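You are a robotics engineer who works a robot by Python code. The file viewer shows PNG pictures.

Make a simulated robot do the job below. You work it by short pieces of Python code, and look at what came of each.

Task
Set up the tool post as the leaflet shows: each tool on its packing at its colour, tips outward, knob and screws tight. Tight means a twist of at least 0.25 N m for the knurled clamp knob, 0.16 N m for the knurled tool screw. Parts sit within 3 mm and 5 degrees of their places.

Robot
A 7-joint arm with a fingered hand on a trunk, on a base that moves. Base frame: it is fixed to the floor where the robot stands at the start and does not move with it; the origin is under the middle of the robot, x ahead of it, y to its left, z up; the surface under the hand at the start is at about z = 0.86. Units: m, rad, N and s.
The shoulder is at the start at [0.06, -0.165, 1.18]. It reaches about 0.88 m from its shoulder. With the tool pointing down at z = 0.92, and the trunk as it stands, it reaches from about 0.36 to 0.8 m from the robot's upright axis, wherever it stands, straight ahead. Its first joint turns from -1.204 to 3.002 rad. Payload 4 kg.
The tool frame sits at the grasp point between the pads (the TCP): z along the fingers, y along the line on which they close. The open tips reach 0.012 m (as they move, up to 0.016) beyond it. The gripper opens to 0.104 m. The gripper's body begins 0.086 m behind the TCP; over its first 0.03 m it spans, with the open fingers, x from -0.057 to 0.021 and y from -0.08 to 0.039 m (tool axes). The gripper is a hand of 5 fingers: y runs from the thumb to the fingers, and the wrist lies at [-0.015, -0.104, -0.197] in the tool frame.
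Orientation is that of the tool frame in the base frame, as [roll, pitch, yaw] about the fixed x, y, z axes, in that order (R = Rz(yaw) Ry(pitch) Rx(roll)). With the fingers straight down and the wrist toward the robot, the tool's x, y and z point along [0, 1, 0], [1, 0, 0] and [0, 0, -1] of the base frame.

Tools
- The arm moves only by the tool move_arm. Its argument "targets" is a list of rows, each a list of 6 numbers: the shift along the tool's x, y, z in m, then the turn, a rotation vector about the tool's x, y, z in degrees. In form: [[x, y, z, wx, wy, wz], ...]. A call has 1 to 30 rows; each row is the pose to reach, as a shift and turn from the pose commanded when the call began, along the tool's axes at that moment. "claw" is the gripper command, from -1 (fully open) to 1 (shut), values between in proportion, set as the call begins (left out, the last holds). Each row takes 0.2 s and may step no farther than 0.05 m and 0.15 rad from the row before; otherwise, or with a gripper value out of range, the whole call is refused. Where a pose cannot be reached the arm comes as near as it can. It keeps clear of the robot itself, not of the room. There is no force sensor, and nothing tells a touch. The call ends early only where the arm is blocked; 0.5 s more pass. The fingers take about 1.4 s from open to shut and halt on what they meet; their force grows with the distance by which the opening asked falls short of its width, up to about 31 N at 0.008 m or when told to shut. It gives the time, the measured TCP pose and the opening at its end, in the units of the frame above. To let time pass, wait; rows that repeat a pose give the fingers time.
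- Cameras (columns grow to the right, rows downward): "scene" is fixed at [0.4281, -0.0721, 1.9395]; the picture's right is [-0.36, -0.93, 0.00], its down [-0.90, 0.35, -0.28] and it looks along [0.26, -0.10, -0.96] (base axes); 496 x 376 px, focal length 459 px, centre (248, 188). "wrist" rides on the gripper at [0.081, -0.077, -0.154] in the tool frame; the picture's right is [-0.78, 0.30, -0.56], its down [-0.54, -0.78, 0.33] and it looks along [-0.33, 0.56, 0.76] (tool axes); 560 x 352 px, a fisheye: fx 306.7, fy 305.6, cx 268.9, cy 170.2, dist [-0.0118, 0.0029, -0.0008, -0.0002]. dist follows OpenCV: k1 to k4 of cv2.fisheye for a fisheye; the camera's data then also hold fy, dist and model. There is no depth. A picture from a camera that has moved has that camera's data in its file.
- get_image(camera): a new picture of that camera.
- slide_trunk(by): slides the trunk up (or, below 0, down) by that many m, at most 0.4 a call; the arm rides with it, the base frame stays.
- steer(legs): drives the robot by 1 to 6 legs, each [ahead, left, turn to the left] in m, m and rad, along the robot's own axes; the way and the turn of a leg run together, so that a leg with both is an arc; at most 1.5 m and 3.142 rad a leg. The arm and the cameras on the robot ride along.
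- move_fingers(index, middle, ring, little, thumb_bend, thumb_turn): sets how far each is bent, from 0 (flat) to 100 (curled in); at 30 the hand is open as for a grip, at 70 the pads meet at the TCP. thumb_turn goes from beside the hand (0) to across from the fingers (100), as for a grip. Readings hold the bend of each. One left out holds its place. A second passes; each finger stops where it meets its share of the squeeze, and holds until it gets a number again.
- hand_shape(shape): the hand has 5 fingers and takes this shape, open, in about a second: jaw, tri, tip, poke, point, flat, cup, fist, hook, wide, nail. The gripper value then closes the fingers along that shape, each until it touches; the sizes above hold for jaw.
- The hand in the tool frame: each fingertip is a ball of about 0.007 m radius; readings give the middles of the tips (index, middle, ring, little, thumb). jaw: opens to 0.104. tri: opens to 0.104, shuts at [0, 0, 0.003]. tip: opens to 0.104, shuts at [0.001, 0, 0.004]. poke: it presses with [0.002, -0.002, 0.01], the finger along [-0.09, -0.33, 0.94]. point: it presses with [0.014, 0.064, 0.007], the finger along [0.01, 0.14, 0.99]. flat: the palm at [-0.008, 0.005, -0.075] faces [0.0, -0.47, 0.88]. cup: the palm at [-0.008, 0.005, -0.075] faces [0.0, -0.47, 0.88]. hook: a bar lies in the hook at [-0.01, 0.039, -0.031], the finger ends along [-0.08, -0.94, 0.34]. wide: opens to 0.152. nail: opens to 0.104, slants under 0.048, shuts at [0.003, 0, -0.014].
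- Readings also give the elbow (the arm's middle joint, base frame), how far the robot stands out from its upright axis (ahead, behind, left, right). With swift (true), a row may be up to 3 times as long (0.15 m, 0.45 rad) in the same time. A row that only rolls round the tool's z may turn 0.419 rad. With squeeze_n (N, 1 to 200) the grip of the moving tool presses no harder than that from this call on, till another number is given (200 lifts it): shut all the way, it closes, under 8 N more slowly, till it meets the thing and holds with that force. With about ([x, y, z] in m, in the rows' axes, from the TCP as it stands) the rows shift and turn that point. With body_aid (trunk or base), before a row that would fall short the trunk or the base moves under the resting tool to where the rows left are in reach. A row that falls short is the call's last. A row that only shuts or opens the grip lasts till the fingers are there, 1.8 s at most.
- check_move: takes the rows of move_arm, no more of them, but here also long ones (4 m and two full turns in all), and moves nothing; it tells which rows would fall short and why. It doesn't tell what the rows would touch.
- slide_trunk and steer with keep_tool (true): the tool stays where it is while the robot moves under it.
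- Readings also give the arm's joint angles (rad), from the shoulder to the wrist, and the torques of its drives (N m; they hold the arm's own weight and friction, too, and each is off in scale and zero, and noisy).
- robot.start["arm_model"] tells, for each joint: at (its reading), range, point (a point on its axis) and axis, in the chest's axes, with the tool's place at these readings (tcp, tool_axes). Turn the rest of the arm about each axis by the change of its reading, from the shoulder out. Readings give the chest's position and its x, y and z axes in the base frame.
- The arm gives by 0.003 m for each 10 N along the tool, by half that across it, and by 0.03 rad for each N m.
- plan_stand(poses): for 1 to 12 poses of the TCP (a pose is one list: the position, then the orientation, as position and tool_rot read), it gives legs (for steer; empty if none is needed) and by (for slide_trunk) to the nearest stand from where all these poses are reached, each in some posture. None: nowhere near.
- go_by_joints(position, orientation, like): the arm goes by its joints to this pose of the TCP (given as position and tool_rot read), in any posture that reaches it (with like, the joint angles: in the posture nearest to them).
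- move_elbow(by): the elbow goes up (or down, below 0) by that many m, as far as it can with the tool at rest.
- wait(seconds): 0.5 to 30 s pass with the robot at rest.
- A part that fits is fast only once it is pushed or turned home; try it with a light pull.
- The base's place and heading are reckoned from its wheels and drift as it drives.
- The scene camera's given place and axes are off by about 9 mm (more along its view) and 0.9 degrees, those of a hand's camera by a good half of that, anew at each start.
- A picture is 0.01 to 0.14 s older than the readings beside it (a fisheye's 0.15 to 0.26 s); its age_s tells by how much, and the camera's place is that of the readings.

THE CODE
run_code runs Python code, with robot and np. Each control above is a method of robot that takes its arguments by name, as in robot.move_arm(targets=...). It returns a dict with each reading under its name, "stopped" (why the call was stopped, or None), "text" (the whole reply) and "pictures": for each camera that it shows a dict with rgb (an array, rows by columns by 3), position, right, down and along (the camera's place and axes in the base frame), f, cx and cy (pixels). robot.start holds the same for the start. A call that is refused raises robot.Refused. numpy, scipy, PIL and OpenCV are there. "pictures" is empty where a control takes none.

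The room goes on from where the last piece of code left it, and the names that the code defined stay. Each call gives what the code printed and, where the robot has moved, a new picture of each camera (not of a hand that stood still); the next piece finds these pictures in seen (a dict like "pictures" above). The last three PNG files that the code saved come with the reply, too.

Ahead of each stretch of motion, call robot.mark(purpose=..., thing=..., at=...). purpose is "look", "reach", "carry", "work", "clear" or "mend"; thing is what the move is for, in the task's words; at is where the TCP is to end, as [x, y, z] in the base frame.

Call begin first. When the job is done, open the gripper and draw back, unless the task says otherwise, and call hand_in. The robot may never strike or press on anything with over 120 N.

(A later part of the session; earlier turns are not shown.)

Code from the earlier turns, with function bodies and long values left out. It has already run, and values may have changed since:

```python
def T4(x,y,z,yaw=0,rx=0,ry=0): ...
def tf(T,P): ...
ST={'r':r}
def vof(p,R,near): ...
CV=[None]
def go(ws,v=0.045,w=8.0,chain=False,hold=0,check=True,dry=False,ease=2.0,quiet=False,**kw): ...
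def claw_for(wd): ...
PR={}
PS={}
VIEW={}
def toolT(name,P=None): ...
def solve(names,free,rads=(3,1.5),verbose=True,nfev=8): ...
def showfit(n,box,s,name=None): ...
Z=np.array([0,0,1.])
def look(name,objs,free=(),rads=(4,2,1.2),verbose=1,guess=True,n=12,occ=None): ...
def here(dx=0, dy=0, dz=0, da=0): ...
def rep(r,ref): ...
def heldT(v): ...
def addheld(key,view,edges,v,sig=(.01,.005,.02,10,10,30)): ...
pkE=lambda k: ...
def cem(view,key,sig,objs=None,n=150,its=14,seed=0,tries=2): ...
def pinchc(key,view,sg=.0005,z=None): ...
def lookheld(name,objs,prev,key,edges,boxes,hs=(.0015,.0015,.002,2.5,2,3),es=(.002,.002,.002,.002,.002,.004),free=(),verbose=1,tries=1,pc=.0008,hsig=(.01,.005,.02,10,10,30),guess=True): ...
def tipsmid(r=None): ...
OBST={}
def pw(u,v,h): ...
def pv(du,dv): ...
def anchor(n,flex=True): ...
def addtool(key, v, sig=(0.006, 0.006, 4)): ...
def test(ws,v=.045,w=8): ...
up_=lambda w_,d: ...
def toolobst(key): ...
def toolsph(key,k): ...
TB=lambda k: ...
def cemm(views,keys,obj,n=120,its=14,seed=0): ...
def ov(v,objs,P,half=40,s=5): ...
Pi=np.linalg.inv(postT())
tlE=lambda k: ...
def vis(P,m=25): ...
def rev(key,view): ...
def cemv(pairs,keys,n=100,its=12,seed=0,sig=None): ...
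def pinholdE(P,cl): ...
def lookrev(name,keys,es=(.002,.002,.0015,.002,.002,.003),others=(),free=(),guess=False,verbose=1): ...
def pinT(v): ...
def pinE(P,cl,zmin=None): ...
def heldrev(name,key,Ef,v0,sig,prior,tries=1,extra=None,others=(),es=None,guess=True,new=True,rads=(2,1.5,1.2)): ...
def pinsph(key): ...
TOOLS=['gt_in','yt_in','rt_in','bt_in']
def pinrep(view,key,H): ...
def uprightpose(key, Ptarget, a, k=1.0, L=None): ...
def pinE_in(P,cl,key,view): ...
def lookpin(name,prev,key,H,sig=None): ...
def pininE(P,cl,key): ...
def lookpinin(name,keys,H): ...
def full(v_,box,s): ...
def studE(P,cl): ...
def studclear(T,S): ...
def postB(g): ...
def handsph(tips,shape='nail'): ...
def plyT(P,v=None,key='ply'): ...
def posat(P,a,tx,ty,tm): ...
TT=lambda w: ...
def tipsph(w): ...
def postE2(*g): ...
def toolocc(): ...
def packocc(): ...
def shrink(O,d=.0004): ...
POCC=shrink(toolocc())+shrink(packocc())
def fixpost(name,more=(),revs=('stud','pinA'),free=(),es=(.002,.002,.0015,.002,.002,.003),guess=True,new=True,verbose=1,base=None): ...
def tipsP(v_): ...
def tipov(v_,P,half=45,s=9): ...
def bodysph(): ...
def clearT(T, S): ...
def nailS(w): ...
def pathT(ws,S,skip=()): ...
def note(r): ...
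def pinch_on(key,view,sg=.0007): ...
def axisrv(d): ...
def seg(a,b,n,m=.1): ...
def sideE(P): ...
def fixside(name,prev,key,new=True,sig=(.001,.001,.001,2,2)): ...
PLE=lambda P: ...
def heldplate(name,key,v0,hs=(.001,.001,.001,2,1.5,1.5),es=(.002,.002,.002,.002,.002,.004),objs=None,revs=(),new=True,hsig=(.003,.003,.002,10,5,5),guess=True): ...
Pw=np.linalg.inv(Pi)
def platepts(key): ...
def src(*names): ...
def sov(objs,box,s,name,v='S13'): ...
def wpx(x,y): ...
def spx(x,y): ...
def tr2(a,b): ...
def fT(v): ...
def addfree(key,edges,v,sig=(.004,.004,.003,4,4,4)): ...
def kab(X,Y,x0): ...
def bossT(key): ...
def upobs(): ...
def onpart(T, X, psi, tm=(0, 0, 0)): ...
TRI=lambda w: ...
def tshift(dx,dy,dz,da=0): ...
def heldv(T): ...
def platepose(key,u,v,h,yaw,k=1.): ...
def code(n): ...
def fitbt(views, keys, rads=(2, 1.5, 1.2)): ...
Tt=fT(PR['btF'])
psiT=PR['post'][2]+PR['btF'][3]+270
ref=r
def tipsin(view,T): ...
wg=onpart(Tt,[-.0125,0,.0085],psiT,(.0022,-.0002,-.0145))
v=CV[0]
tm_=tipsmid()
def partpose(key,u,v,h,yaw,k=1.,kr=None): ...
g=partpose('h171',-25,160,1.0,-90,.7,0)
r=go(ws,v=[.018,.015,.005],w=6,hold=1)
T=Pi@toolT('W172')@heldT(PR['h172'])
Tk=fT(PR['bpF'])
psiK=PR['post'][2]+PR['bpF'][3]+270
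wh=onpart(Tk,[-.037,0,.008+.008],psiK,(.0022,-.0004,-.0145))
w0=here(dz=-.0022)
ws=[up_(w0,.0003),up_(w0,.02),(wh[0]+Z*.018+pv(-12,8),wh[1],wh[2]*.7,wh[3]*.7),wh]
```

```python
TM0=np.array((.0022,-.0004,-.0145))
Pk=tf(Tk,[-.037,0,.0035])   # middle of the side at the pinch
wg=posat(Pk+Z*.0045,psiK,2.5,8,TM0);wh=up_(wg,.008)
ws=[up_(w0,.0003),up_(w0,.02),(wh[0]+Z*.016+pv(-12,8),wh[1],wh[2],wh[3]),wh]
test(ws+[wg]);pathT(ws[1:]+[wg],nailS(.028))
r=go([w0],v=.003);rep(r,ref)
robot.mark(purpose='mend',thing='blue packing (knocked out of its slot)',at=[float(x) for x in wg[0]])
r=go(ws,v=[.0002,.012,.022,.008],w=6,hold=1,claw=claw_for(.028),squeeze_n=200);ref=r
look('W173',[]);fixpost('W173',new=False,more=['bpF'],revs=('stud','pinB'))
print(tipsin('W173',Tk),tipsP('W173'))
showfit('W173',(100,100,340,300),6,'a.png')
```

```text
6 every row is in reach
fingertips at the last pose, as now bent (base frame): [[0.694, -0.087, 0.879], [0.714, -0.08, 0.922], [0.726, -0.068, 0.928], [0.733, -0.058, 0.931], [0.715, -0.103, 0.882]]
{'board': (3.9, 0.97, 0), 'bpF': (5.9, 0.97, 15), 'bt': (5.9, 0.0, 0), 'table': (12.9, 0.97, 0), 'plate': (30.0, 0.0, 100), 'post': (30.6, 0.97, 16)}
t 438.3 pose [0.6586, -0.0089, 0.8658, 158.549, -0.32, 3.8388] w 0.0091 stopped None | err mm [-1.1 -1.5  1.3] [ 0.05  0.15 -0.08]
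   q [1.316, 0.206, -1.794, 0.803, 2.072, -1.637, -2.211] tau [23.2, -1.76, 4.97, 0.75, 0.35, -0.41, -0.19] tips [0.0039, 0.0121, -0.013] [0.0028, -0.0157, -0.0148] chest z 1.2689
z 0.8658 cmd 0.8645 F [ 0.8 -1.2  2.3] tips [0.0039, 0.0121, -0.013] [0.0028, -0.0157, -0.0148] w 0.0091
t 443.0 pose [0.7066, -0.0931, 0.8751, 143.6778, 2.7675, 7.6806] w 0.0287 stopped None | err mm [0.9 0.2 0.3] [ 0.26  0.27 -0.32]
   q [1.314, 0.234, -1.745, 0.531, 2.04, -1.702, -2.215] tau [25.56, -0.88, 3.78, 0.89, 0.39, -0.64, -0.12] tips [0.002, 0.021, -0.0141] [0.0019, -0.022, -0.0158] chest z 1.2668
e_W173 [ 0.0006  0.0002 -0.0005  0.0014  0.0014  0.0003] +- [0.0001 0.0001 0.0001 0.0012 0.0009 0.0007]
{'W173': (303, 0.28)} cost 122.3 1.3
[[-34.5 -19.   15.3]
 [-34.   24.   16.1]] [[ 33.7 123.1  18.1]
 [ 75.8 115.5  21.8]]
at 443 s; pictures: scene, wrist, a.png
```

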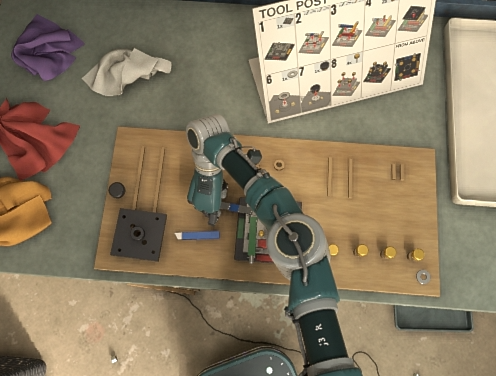

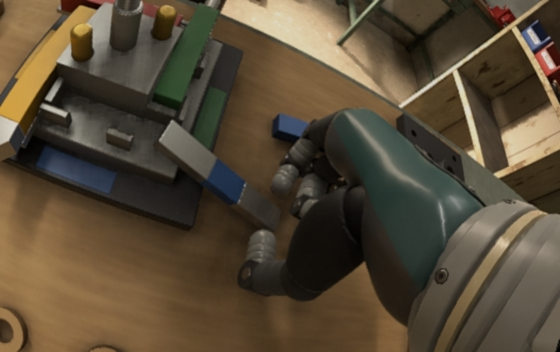

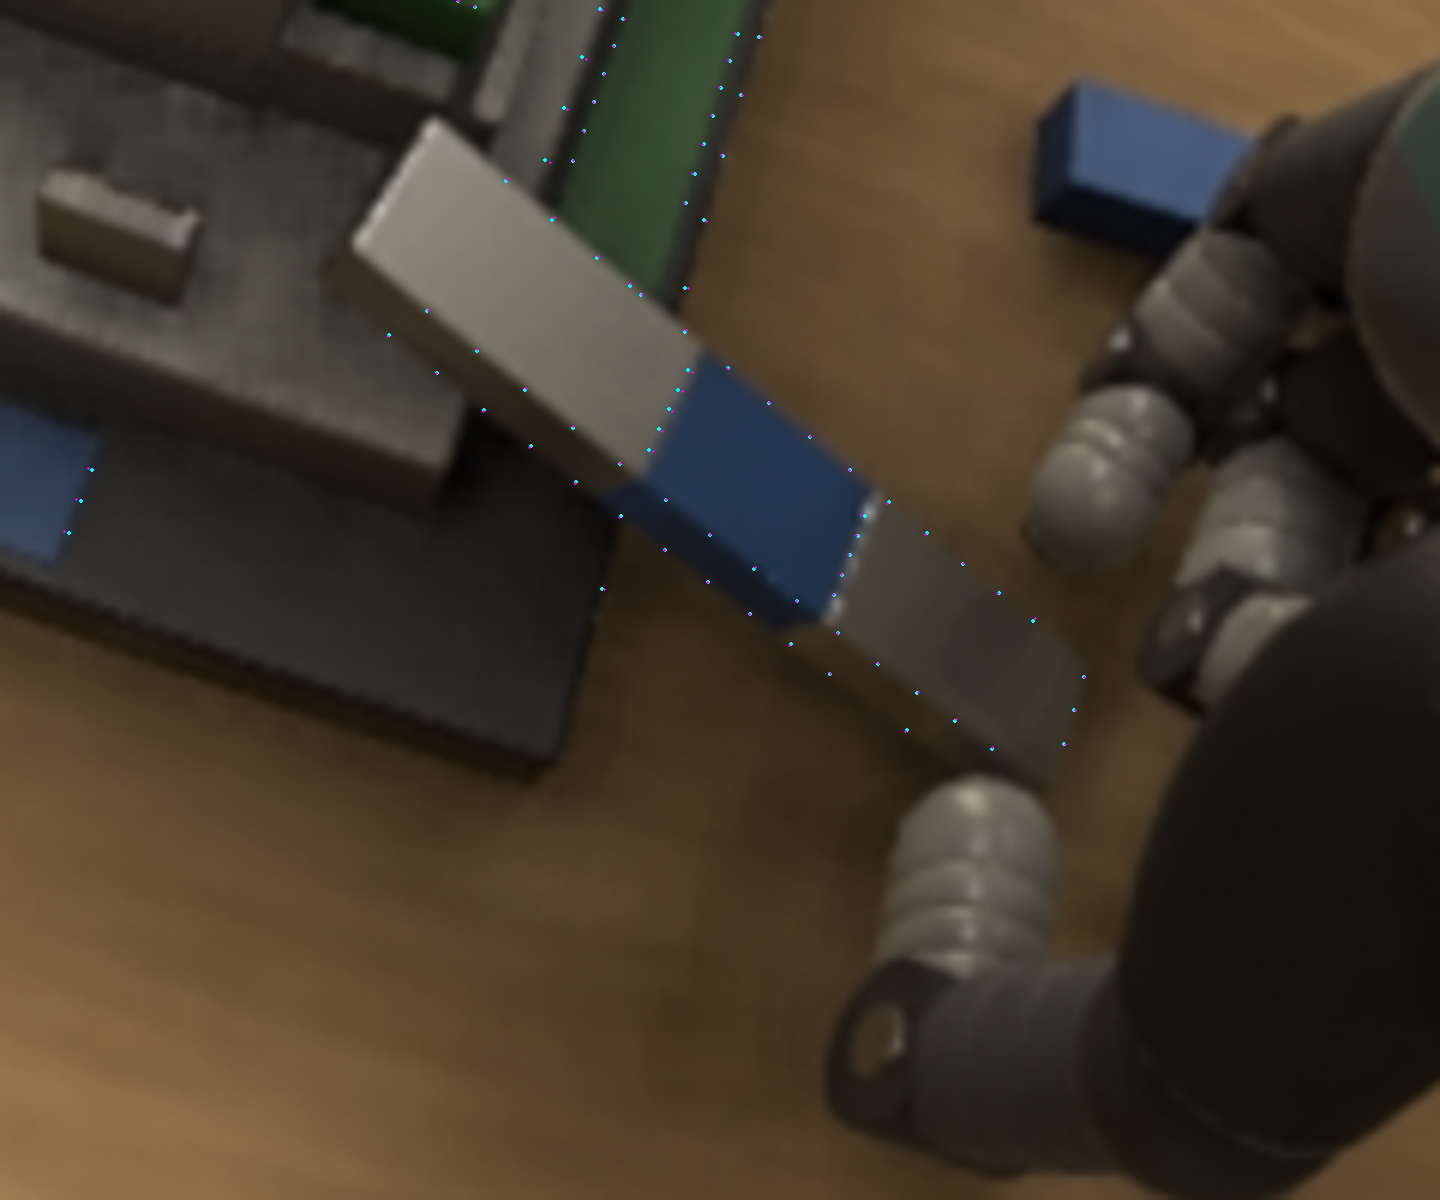

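```python
anchor('W173',flex=False)
TM1=np.array((.003,-.0012,-.0143))
wg=posat(Pk+Z*.0042,psiK,2.5,8,TM1)
r=go([wg],v=.005,hold=1);rep(r,ref)
r=go([here()],hold=4,claw=1,squeeze_n=10);rep(r,ref)
look('W174',[]);fixpost('W174',new=False,more=['bpF'],revs=('stud','pinB'))
print(tipsin('W174',Tk),tipsP('W174'))
showfit('W174',(100,100,340,300),6,'a.png')
```

```text
t 444.1 pose [0.7049, -0.0923, 0.8683, 143.0601, 2.7651, 8.1965] w 0.0287 stopped None | err mm [-0.7 -0.2  1.8] [-0.36  0.27  0.2 ]
   q [1.299, 0.215, -1.744, 0.496, 2.035, -1.702, -2.22] tau [25.13, -1.29, 3.61, 1.06, 0.38, -0.68, -0.11] tips [0.002, 0.021, -0.0141] [0.0019, -0.022, -0.0158] chest z 1.2668
z 0.8683 cmd 0.8665 F [ 0.6 -0.2  0.7] tips [0.002, 0.021, -0.0141] [0.0019, -0.022, -0.0158] w 0.0287
t 446.0 pose [0.7038, -0.0915, 0.8665, 143.6154, 2.5378, 8.1387] w 0.0098 stopped None | err mm [-1.8  0.6 -0. ] [0.2  0.04 0.14]
   q [1.299, 0.215, -1.744, 0.501, 2.033, -1.702, -2.224] tau [24.53, -1.04, 3.58, 0.61, 0.33, -0.86, -0.1] tips [0.0043, 0.0121, -0.0126] [0.0027, -0.0141, -0.0156] chest z 1.2669
z 0.8665 cmd 0.8665 F [1.2 0.4 0.6] tips [0.0043, 0.0121, -0.0126] [0.0027, -0.0141, -0.0156] w 0.0098
e_W174 [ 0.0016  0.0007 -0.0009 -0.0004  0.0022  0.0002] +- [0.0001 0.0001 0.0001 0.0014 0.001  0.0009]
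{'W174': (227, 0.29)} cost 99.1 3.1
[[-35.5 -13.5   5.8]
 [-36.4  12.8   8.4]] [[ 39.3 119.9   9.2]
 [ 65.3 117.1  13.1]]
at 446 s; pictures: scene, wrist, a.png
```

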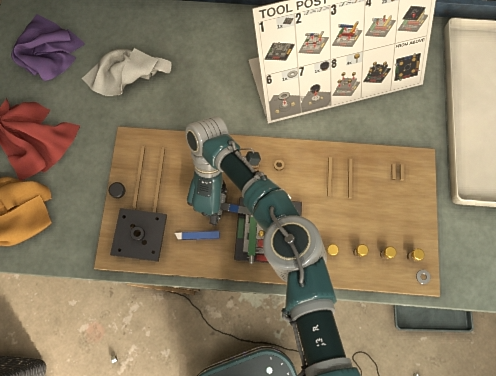

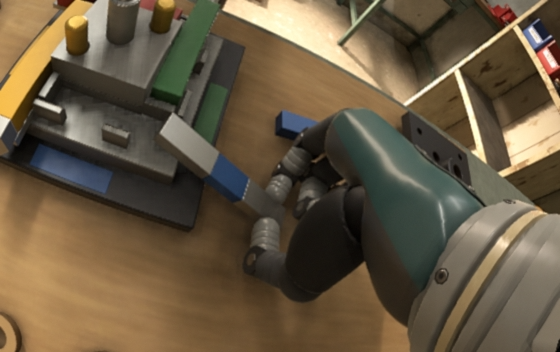

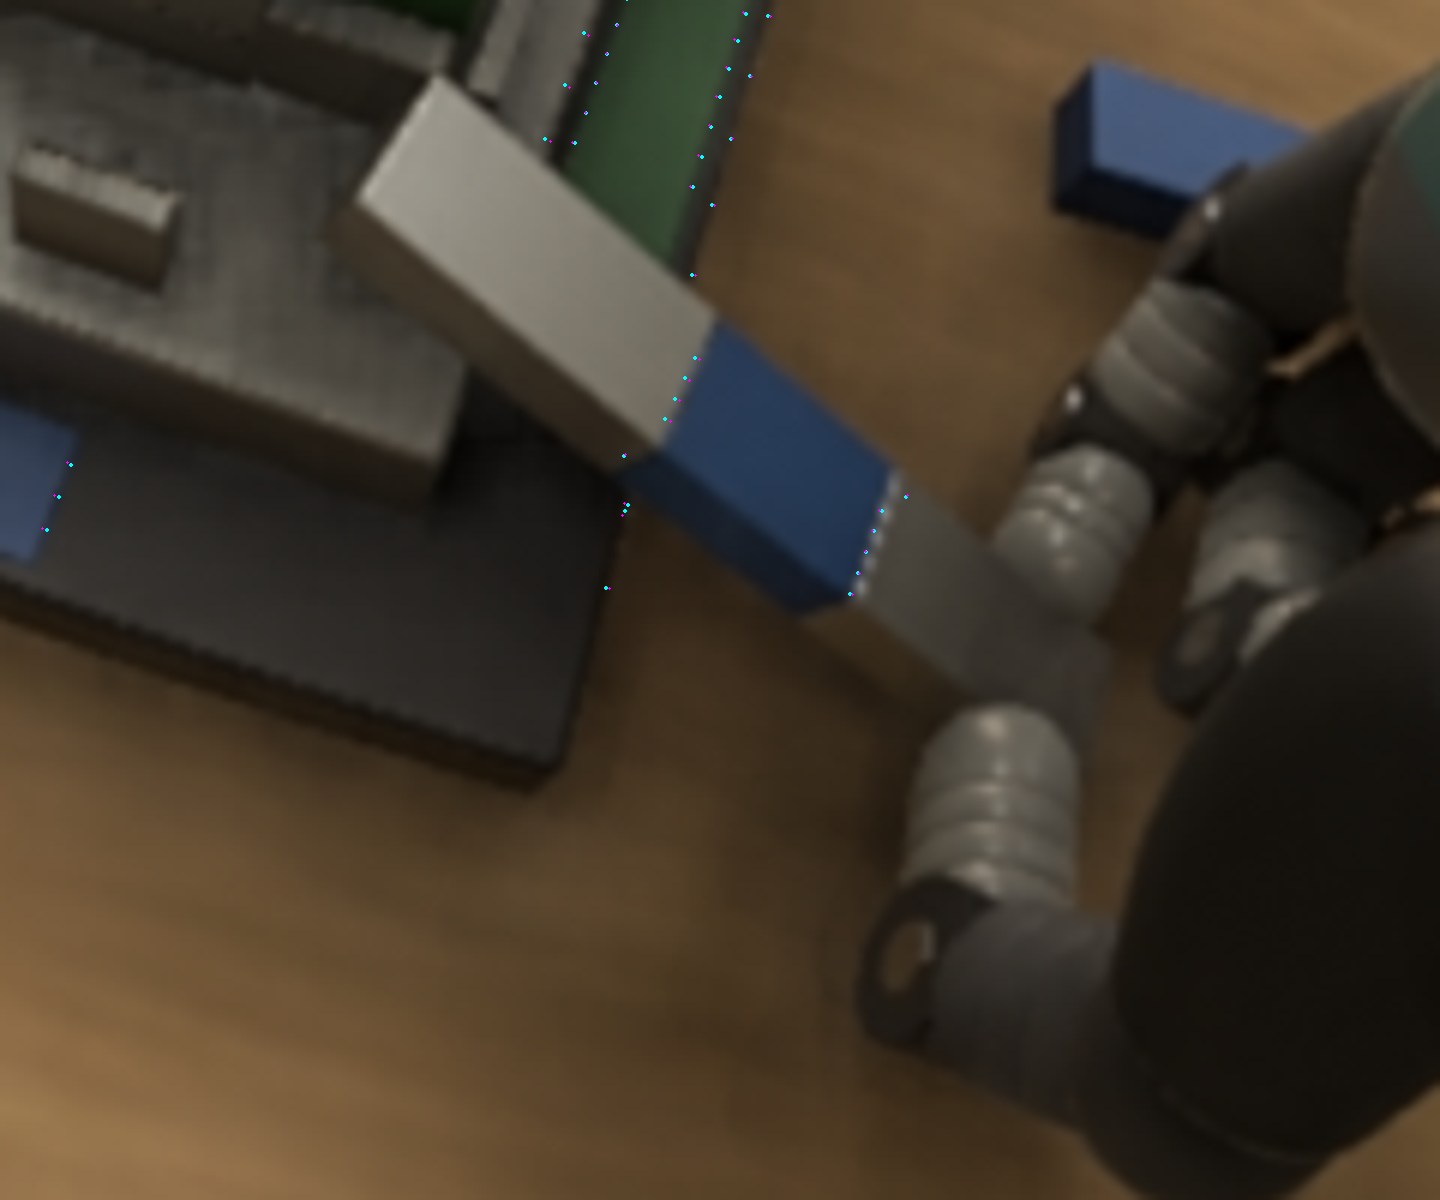

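```python
anchor('W174',flex=False)
tm_=tipsmid();a0=PR['post'][2]+180
ws=[posat(pw(47.5,121,24),psiK+3,1.5,3,tm_),posat(pw(37.8,120,36),a0,0,-1,tm_)]
r=go(ws,v=.005,w=3,hold=1);rep(r,ref)
OBST.pop('bpF',None)
KB=[(-.0462,.0462,-.008,.008,0,.0074)]
def lookpk(name,prev,key,hs=(.002,.001,.002,4,4,5),tries=2):
    look(name,[]);fixpost(name,new=False,revs=('stud','pinB'),verbose=0);V=VIEW[name];ob=list(V['objs'])
    addheld(key,name,pkE('bp'),np.array(PR[prev] if isinstance(prev,str) else prev),(.01,.005,.02,10,10,30));V['held']=(key,KB);V['extra']=[pinchc(key,name,.0008)]
    cem(name,key,hs,n=90,its=12,tries=tries);V['objs']=ob+[key];solve([name],[key],(2.5,1.5,1.2))
    T=Pi@toolT(name)@heldT(PR[key]);print('rear,mid,front',(tf(T,[[.0462,0,0],[0,0,0],[-.0462,0,0]])*1000).round(1).tolist(),'tips',tipsP(name).tolist());return T
T=lookpk('W175',[tm_[0]+.036,tm_[1],tm_[2]+.007,0,0,-1],'h175')
showfit('W175',(60,60,340,290),6,'a.png')
```

```text
t 448.1 pose [0.6934, -0.0805, 0.8916, 154.3188, 0.0912, -1.3178] w 0.0088 stopped None | err mm [0.1 0.9 0.1] [-0.41  0.09 -0.32]
   q [1.347, 0.34, -1.742, 0.756, 2.089, -1.674, -2.344] tau [24.76, -1.07, 5.12, 0.78, 0.56, -0.85, -0.14] tips [0.0027, 0.0105, -0.0128] [0.0027, -0.0141, -0.0156] chest z 1.2668
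z 0.8916 cmd 0.8915 F [ 0.5 -0.4 -1.4] tips [0.0027, 0.0105, -0.0128] [0.0027, -0.0141, -0.0156] w 0.0088
h175 [ 0.0395 -0.0004 -0.0074 -1.0575  5.9271  1.7333] +- [0.0002 0.0003 0.0005 0.6309 0.7552 1.1411]
e_W175 [ 0.0002 -0.0005 -0.0007  0.002   0.0037  0.0002] +- [0.0001 0.0001 0.0002 0.0012 0.001  0.0009]
{'W175': (295, 0.29)} cost 116.7 5.2
rear,mid,front [[38.9, 39.5, 28.5], [38.3, 85.7, 27.9], [37.7, 131.8, 27.4]] tips [[27.6, 122.4, 34.0], [52.2, 122.2, 36.9]]
at 448 s; pictures: scene, wrist, a.png
```

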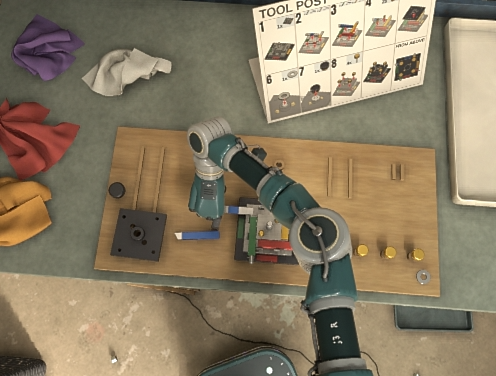

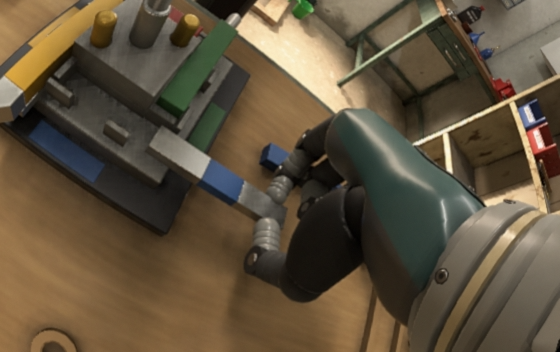

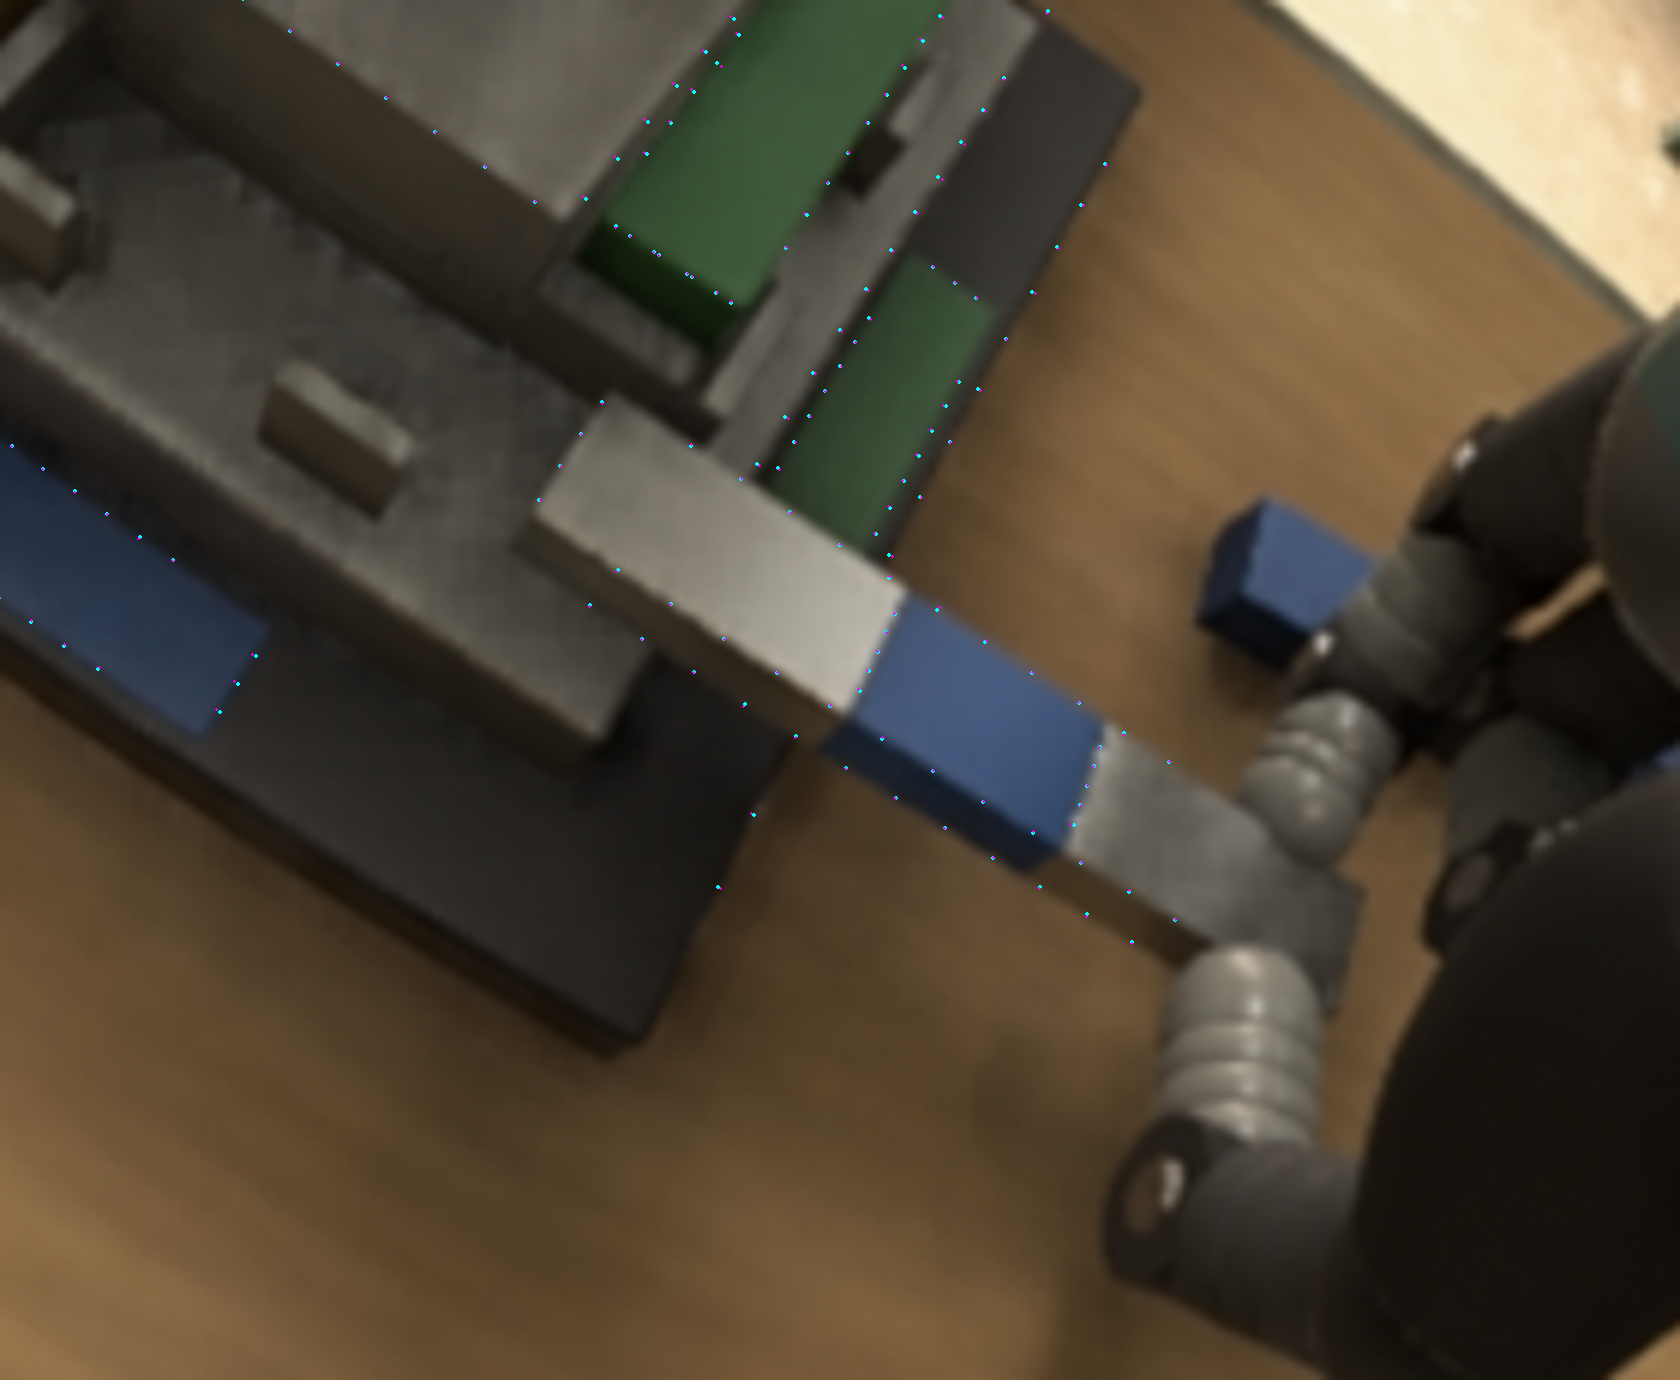

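```python
anchor('W175',flex=False);v=CV[0];ref=ST['r']
ws=[(v[:3]+pv(-1.2,-5)+Z*.001,v[3]-.5,v[4]-1.5,v[5]),(v[:3]+pv(-1.2,-42)+Z*.0015,v[3]-.6,v[4]-3,v[5])]
r=go(ws,v=[.003,.007],w=3,hold=1);rep(r,ref)
T=lookpk('W176','h175','h176',hs=(.001,.001,.001,2,2,2),tries=1)
showfit('W176',(60,60,340,290),6,'a.png')
```

```text
t 450.3 pose [0.6765, -0.1141, 0.8926, 154.6357, -2.6691, -1.261] w 0.0088 stopped None | err mm [0.3 4.  0.3] [ 0.76  0.09 -0.17]
   q [1.333, 0.435, -1.721, 0.82, 2.089, -1.716, -2.368] tau [23.74, 3.78, 3.46, -0.9, -0.65, -2.21, 0.03] tips [0.0027, 0.0105, -0.0128] [0.0009, -0.0137, -0.0149] chest z 1.2686
z 0.8926 cmd 0.8923 F [ 3.   7.8 -1.4] tips [0.0027, 0.0105, -0.0128] [0.0009, -0.0137, -0.0149] w 0.0088
h176 [ 0.0391 -0.0028 -0.0086 -1.6231  3.9251 -2.2243] +- [0.0005 0.0007 0.0011 1.0808 0.9946 2.1601]
e_W176 [ 0.0012  0.0005 -0.0003  0.001  -0.0004  0.0008] +- [0.0001 0.0001 0.0001 0.001  0.0008 0.0008]
{'W176': (326, 0.2)} cost 107.3 1.5
rear,mid,front [[40.8, 3.0, 26.8], [39.6, 49.1, 29.6], [38.4, 95.2, 32.5]] tips [[26.5, 85.4, 35.3], [50.8, 87.2, 36.3]]
at 450 s; pictures: scene, wrist, a.png
```

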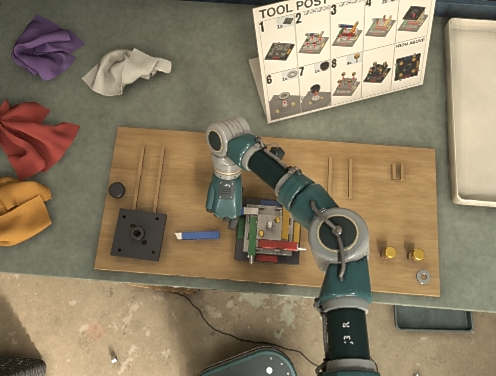

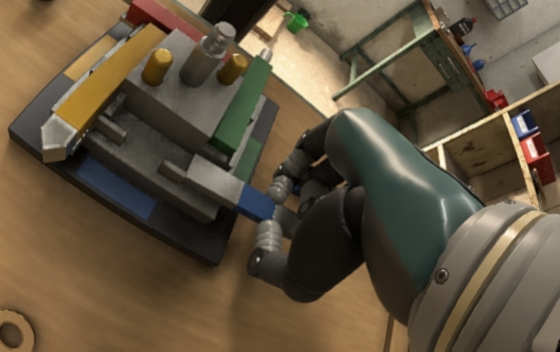

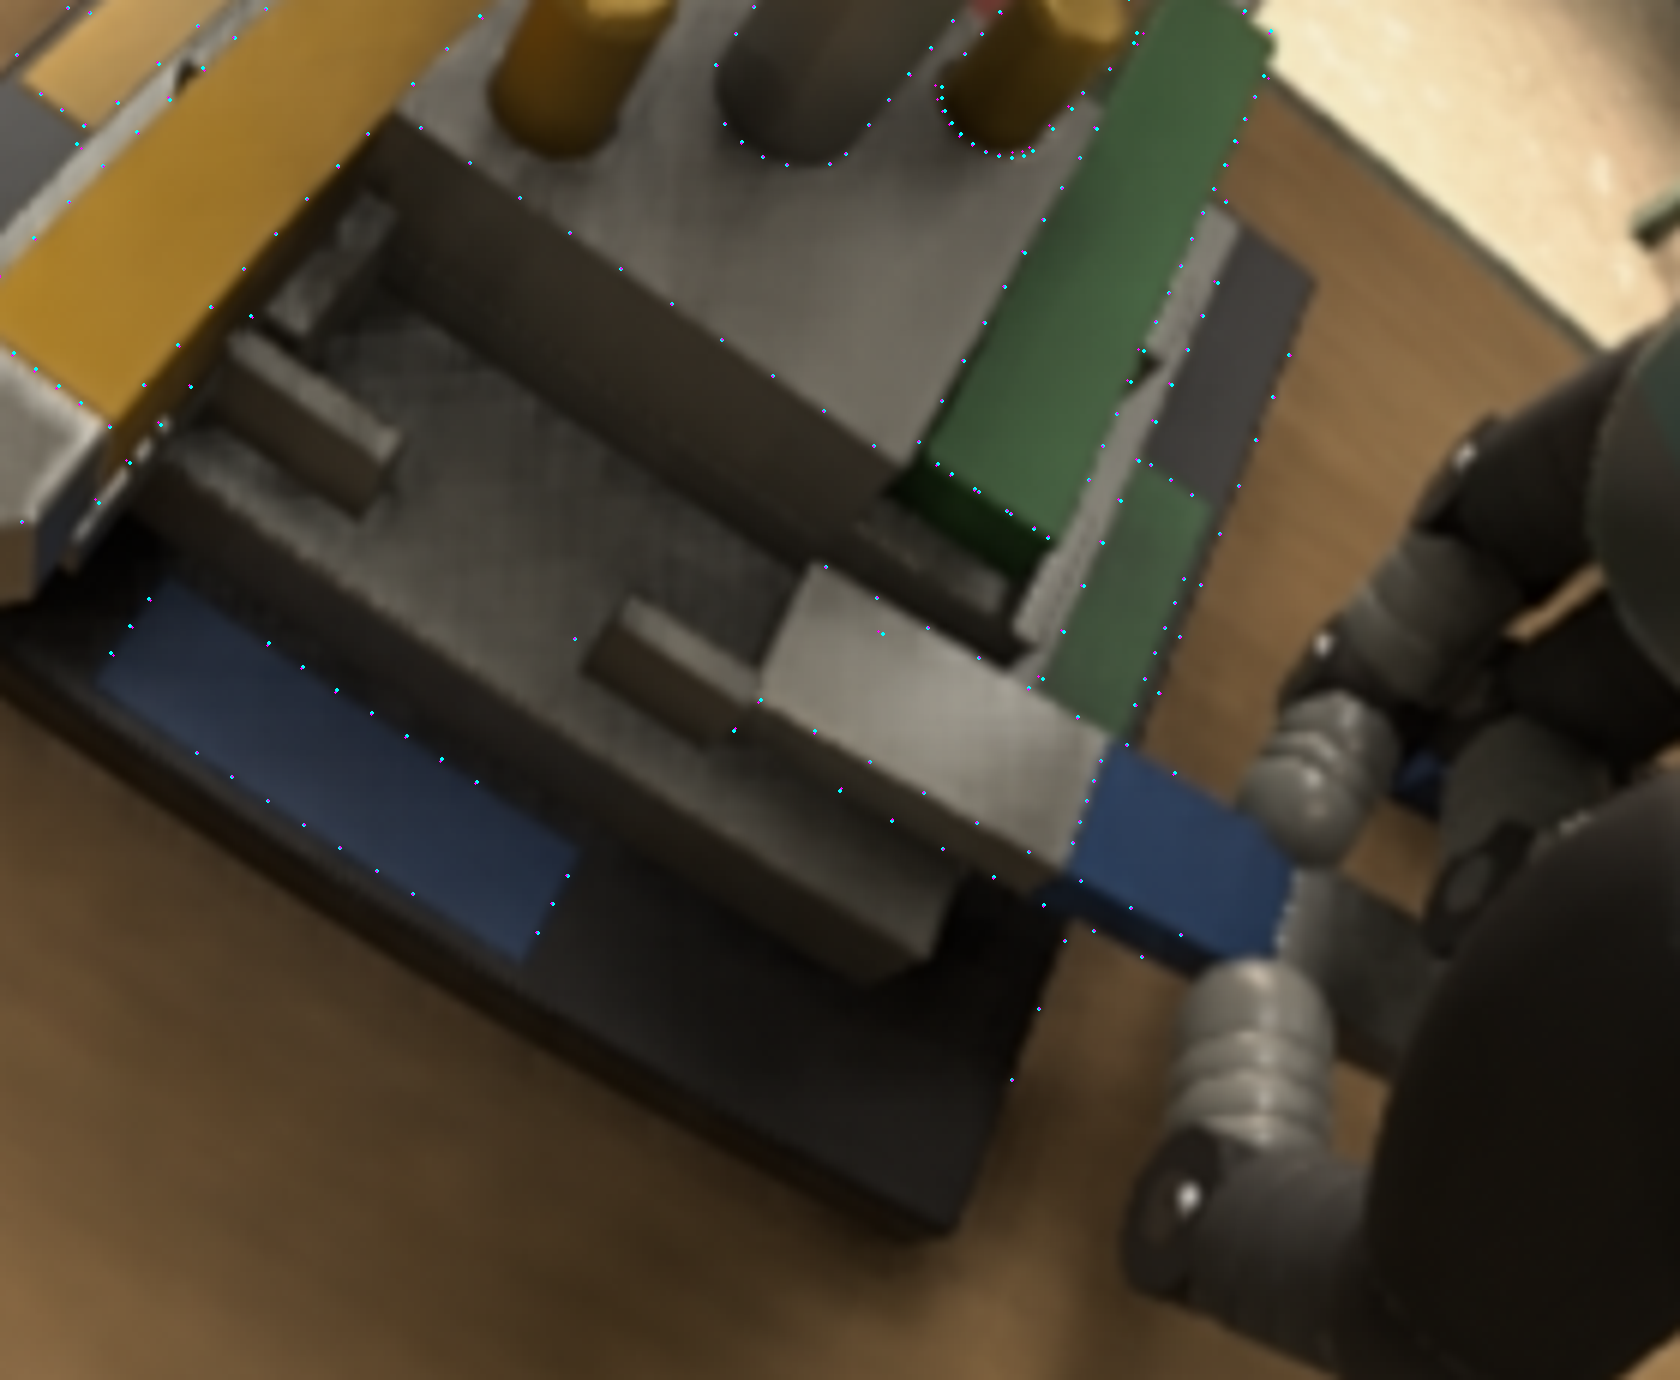

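```python
def refitpk(name,key,v0,hs=(.002,.001,.002,4,4,5),tries=2):
    V=VIEW[name];ob=[o for o in V['objs'] if o!=key];V['objs']=list(ob);V['M'].pop(key,None)
    addheld(key,name,pkE('bp'),np.array(v0),(.01,.005,.02,10,10,30));V['held']=(key,KB);V['extra']=[pinchc(key,name,.0008)]
    cem(name,key,hs,n=90,its=12,tries=tries);V['objs']=ob+[key];solve([name],[key],(2.5,1.5,1.2))
    T=Pi@toolT(name)@heldT(PR[key]);print('rear,mid,front',(tf(T,[[.0462,0,0],[0,0,0],[-.0462,0,0]])*1000).round(1).tolist(),'tips',tipsP(name).tolist());return T
T=refitpk('W176','h176',[.0155,-.002,-.008,-2,3,1])
ov('W176',['h176','lugs'],pw(40,40,32),55,14).save('a.png')
```

```text
h176 [ 0.0144 -0.0018 -0.0089 -1.503   3.5885 -2.3587] +- [0.0006 0.0006 0.0012 1.3538 1.1078 2.5945]
e_W176 [ 0.0012  0.0005 -0.0003  0.001  -0.0004  0.0009] +- [0.0001 0.0001 0.0001 0.001  0.0008 0.0008]
{'W176': (320, 0.2)} cost 103.5 1.3
rear,mid,front [[39.7, 27.7, 27.6], [38.6, 73.8, 30.6], [37.5, 119.9, 33.5]] tips [[26.5, 85.4, 35.3], [50.8, 87.2, 36.3]]
at 450 s; pictures: a.png
```

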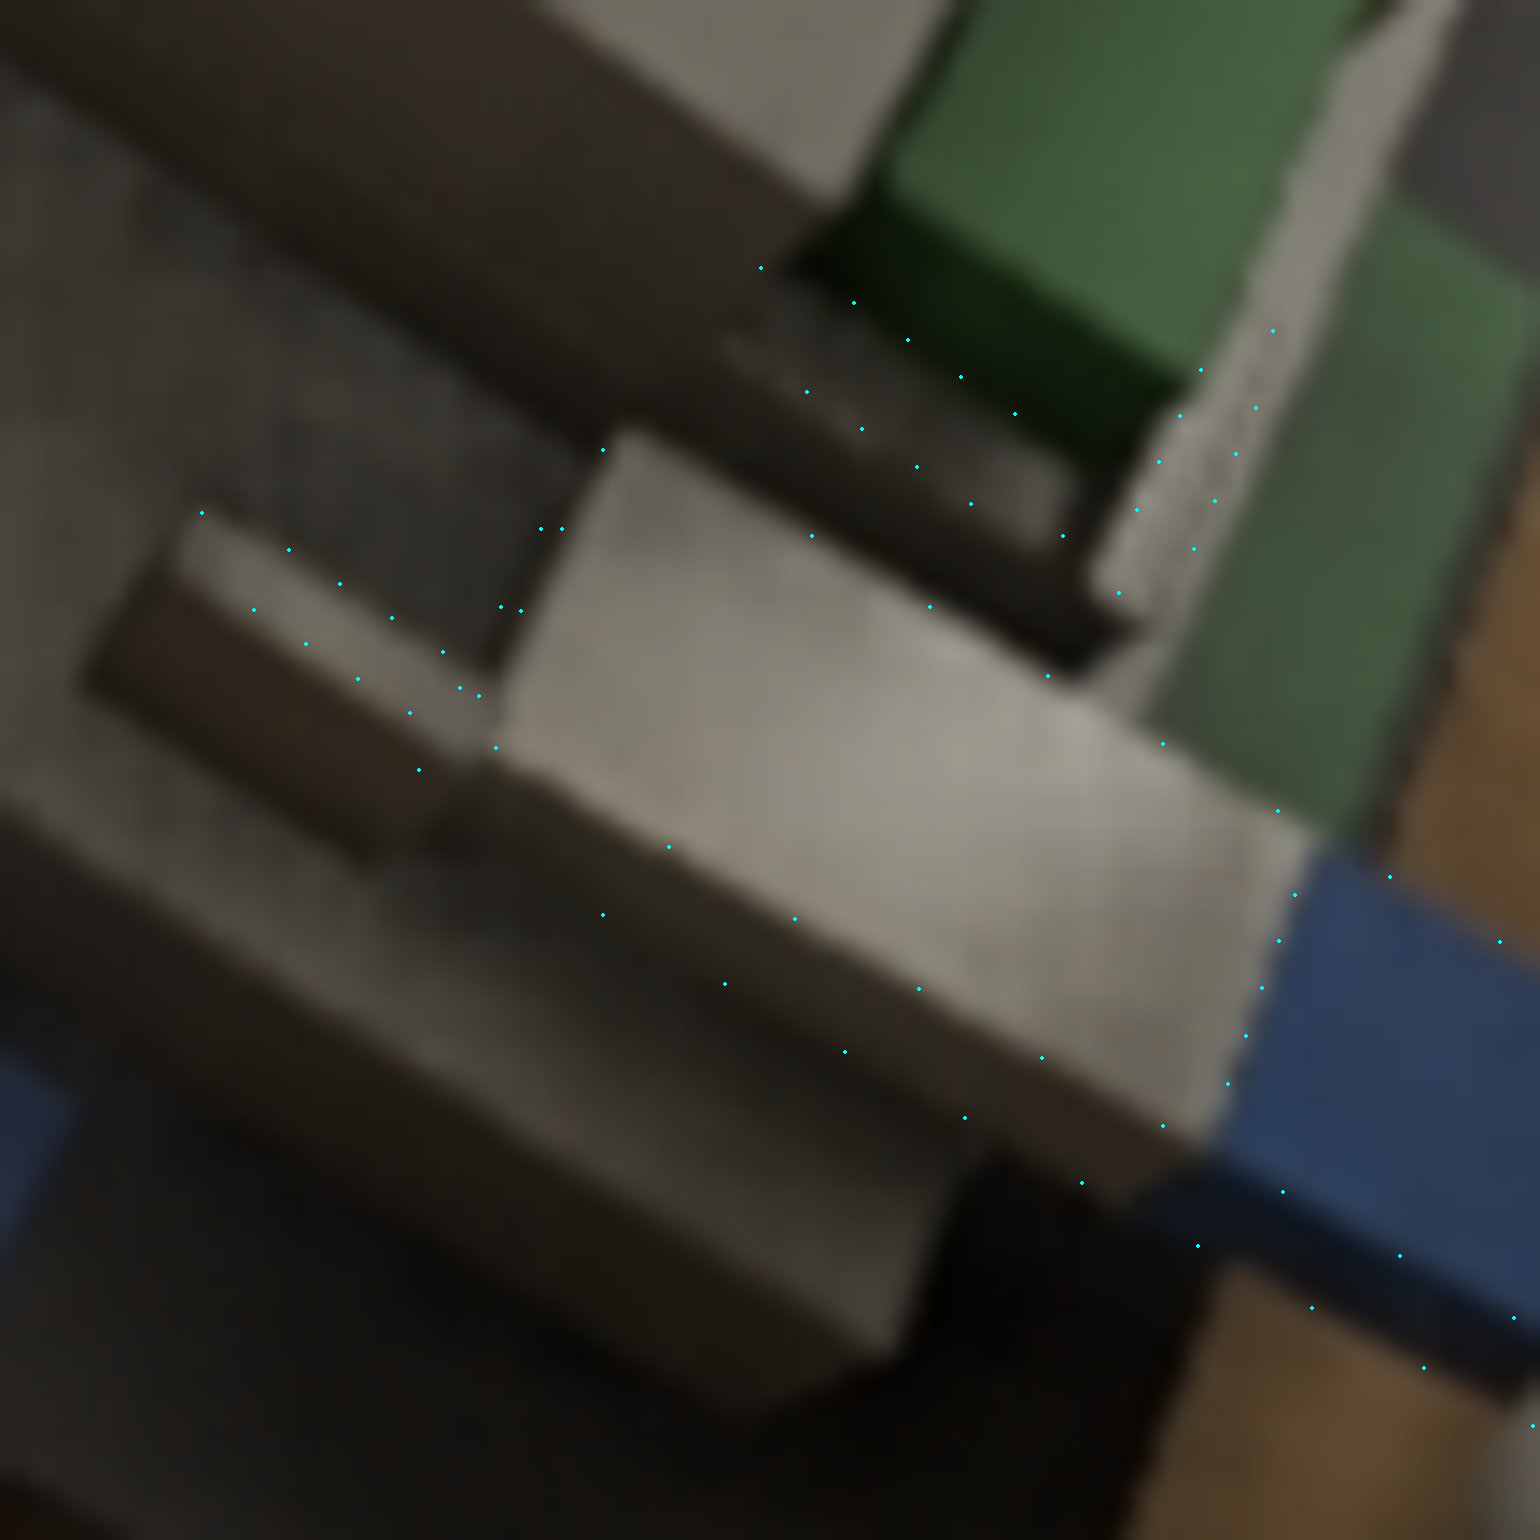

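```python
v=CV[0]
ws=[(v[:3]+pv(-.8,7),v[3]-.5,v[4],v[5]),(v[:3]+pv(-2.2,7)-Z*.0005,v[3]-1.8,v[4],v[5])]
r=go(ws,v=.004,w=2,hold=1);rep(r,ref)
T=lookpk('W177','h176','h177',hs=(.001,.001,.001,2,2,2),tries=1)
ov('W177',['h177','lugs'],pw(40,40,32),55,14).save('a.png')
```

```text
t 451.4 pose [0.6755, -0.1139, 0.893, 151.7113, -3.013, -1.0318] w 0.0089 stopped None | err mm [-1.7 -3.1  1.2] [-0.37 -0.25  0.06]
   q [1.34, 0.436, -1.745, 0.817, 2.128, -1.691, -2.335] tau [23.61, 1.27, 4.45, 0.27, 0.14, -1.42, -0.02] tips [0.0027, 0.0105, -0.0128] [0.0009, -0.0137, -0.0149] chest z 1.2693
z 0.893 cmd 0.8918 F [ 1.8  3.1 -0.2] tips [0.0027, 0.0105, -0.0128] [0.0009, -0.0137, -0.0149] w 0.0089
h177 [ 0.0138 -0.0025 -0.009  -3.7242  3.5968 -2.6814] +- [0.0006 0.0006 0.0011 1.3272 1.1509 2.6463]
e_W177 [ 0.0012 -0.0001 -0.0005  0.0009  0.     -0.004 ] +- [0.0001 0.0001 0.0001 0.001  0.0007 0.0007]
{'W177': (331, 0.2)} cost 116.3 5.1
rear,mid,front [[39.5, 27.6, 27.6], [38.7, 73.7, 30.7], [38.0, 119.8, 33.8]] tips [[26.5, 85.4, 35.3], [50.9, 86.0, 36.2]]
at 451 s; pictures: scene, wrist, a.png
```

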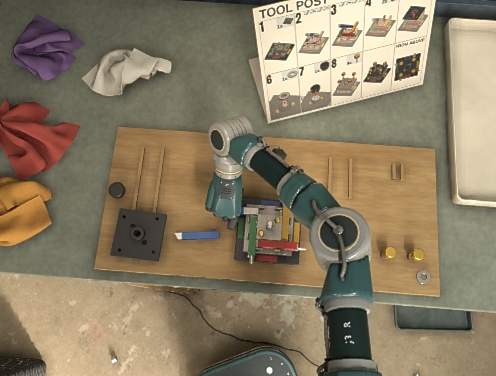

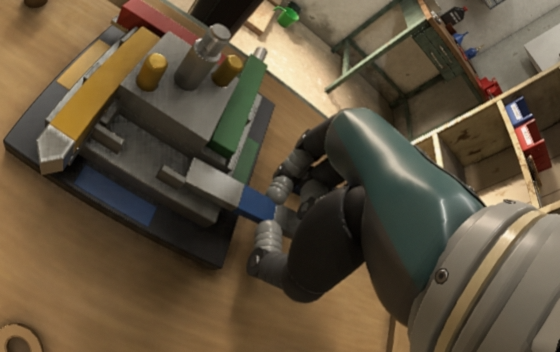

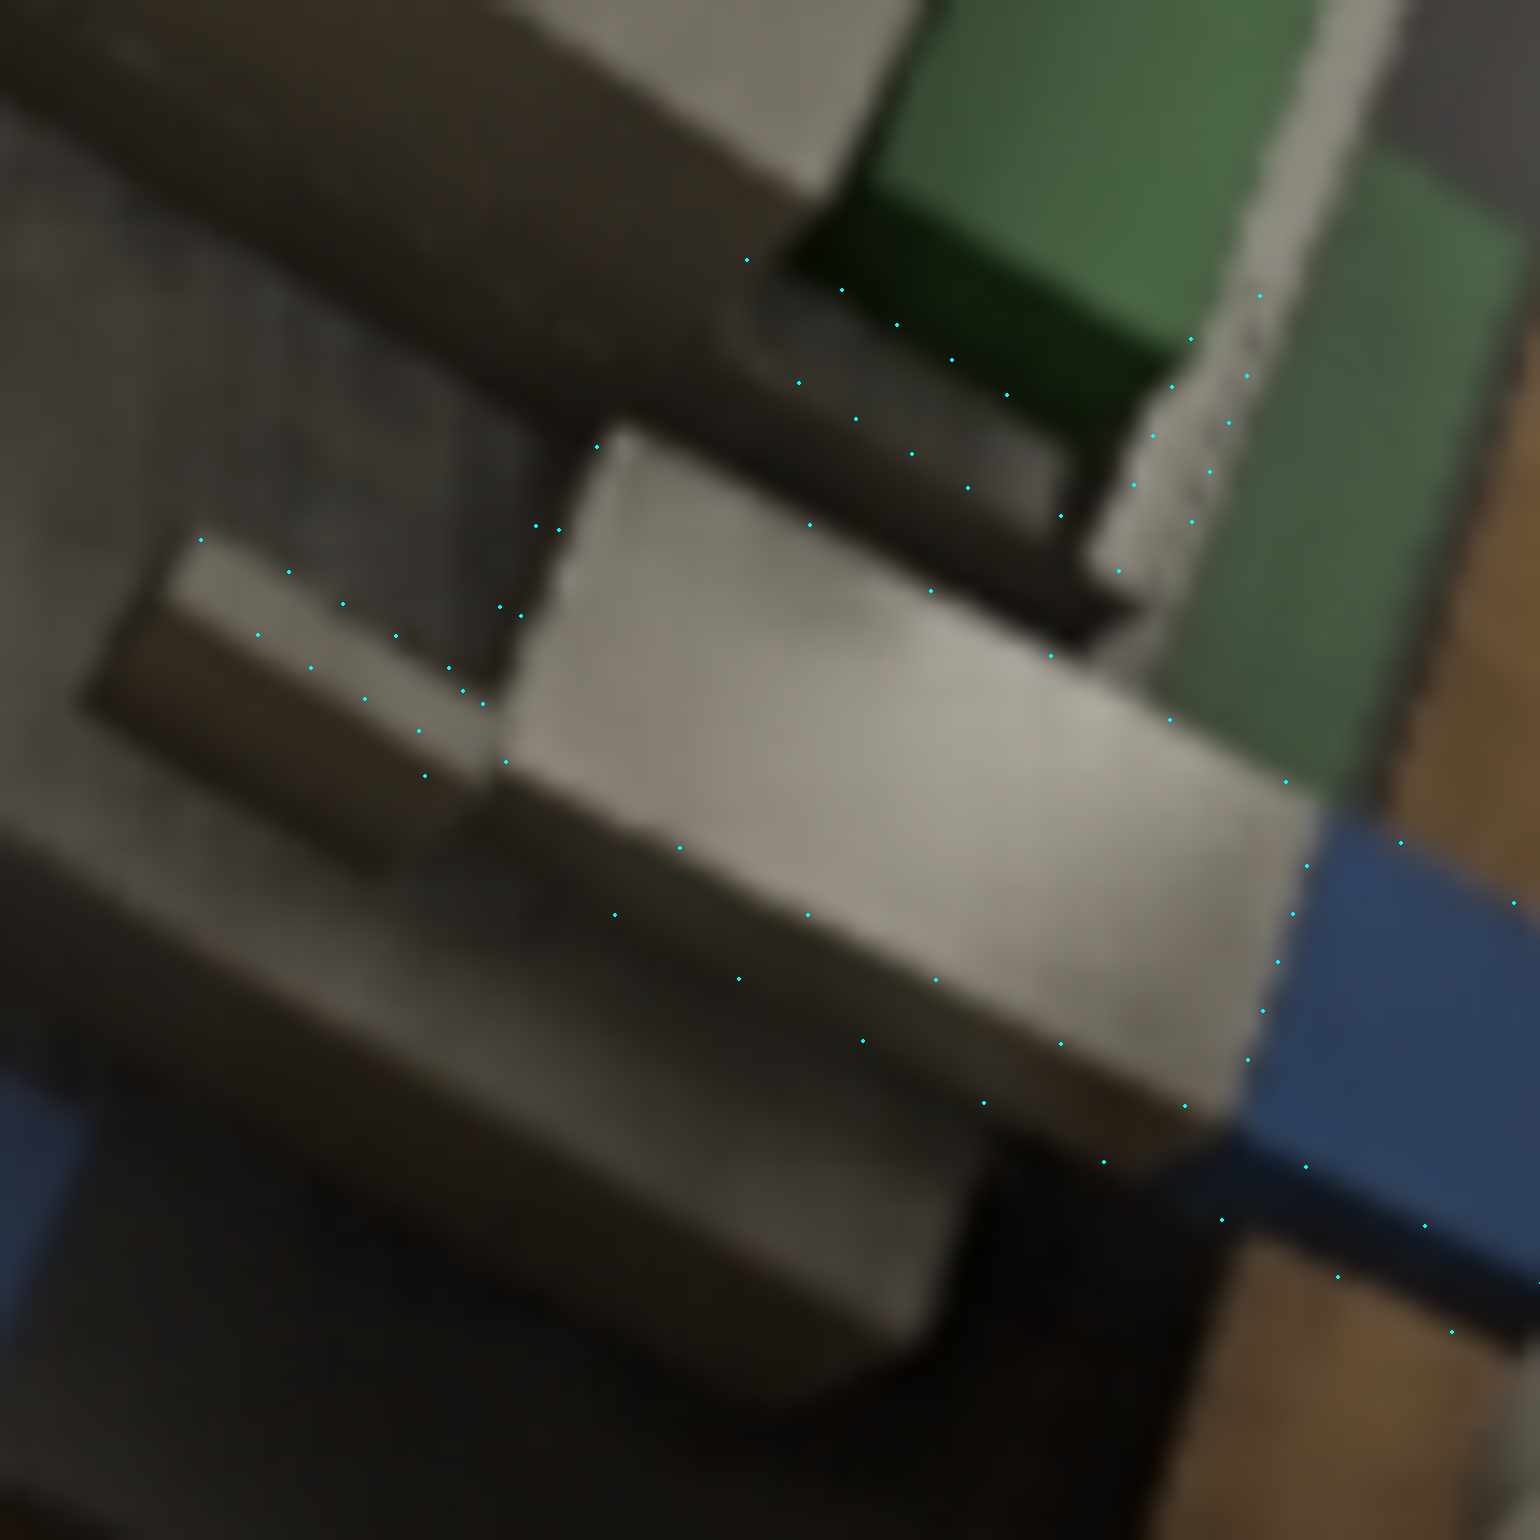

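```python
v=CV[0]
r=go([(v[:3]+pv(-.5,6.5),v[3],v[4],v[5])],v=.004,w=2,hold=1);rep(r,ref)
T=lookpk('W178','h177','h178',hs=(.001,.001,.001,2,2,2),tries=1)
ov('W178',['h178','lugs'],pw(40,40,32),55,14).save('a.png')
```

```text
t 452.8 pose [0.6789, -0.1054, 0.8922, 151.6491, -2.612, -0.9744] w 0.0089 stopped None | err mm [-0.6 -0.7  0.4] [-0.43  0.15  0.12]
   q [1.339, 0.415, -1.74, 0.801, 2.122, -1.689, -2.33] tau [23.75, -0.27, 5.13, 1.74, 0.53, -0.74, -0.1] tips [0.0027, 0.0105, -0.0128] [0.0019, -0.0147, -0.0148] chest z 1.2693
z 0.8922 cmd 0.8918 F [ 0.7 -0.3  1.4] tips [0.0027, 0.0105, -0.0128] [0.0019, -0.0147, -0.0148] w 0.0089
h178 [ 0.0155 -0.0019 -0.0089 -1.0702  2.5825 -2.6953] +- [0.0007 0.0007 0.0013 1.4568 1.1513 2.7643]
e_W178 [ 0.0018 -0.001   0.0003  0.001   0.0008  0.0007] +- [0.0001 0.0001 0.0001 0.001  0.0007 0.0007]
{'W178': (319, 0.21)} cost 109.8 2.5
rear,mid,front [[36.6, 34.1, 27.7], [38.2, 80.2, 30.7], [39.8, 126.3, 33.7]] tips [[26.6, 93.5, 35.4], [51.9, 93.0, 36.3]]
at 453 s; pictures: scene, wrist, a.png
```

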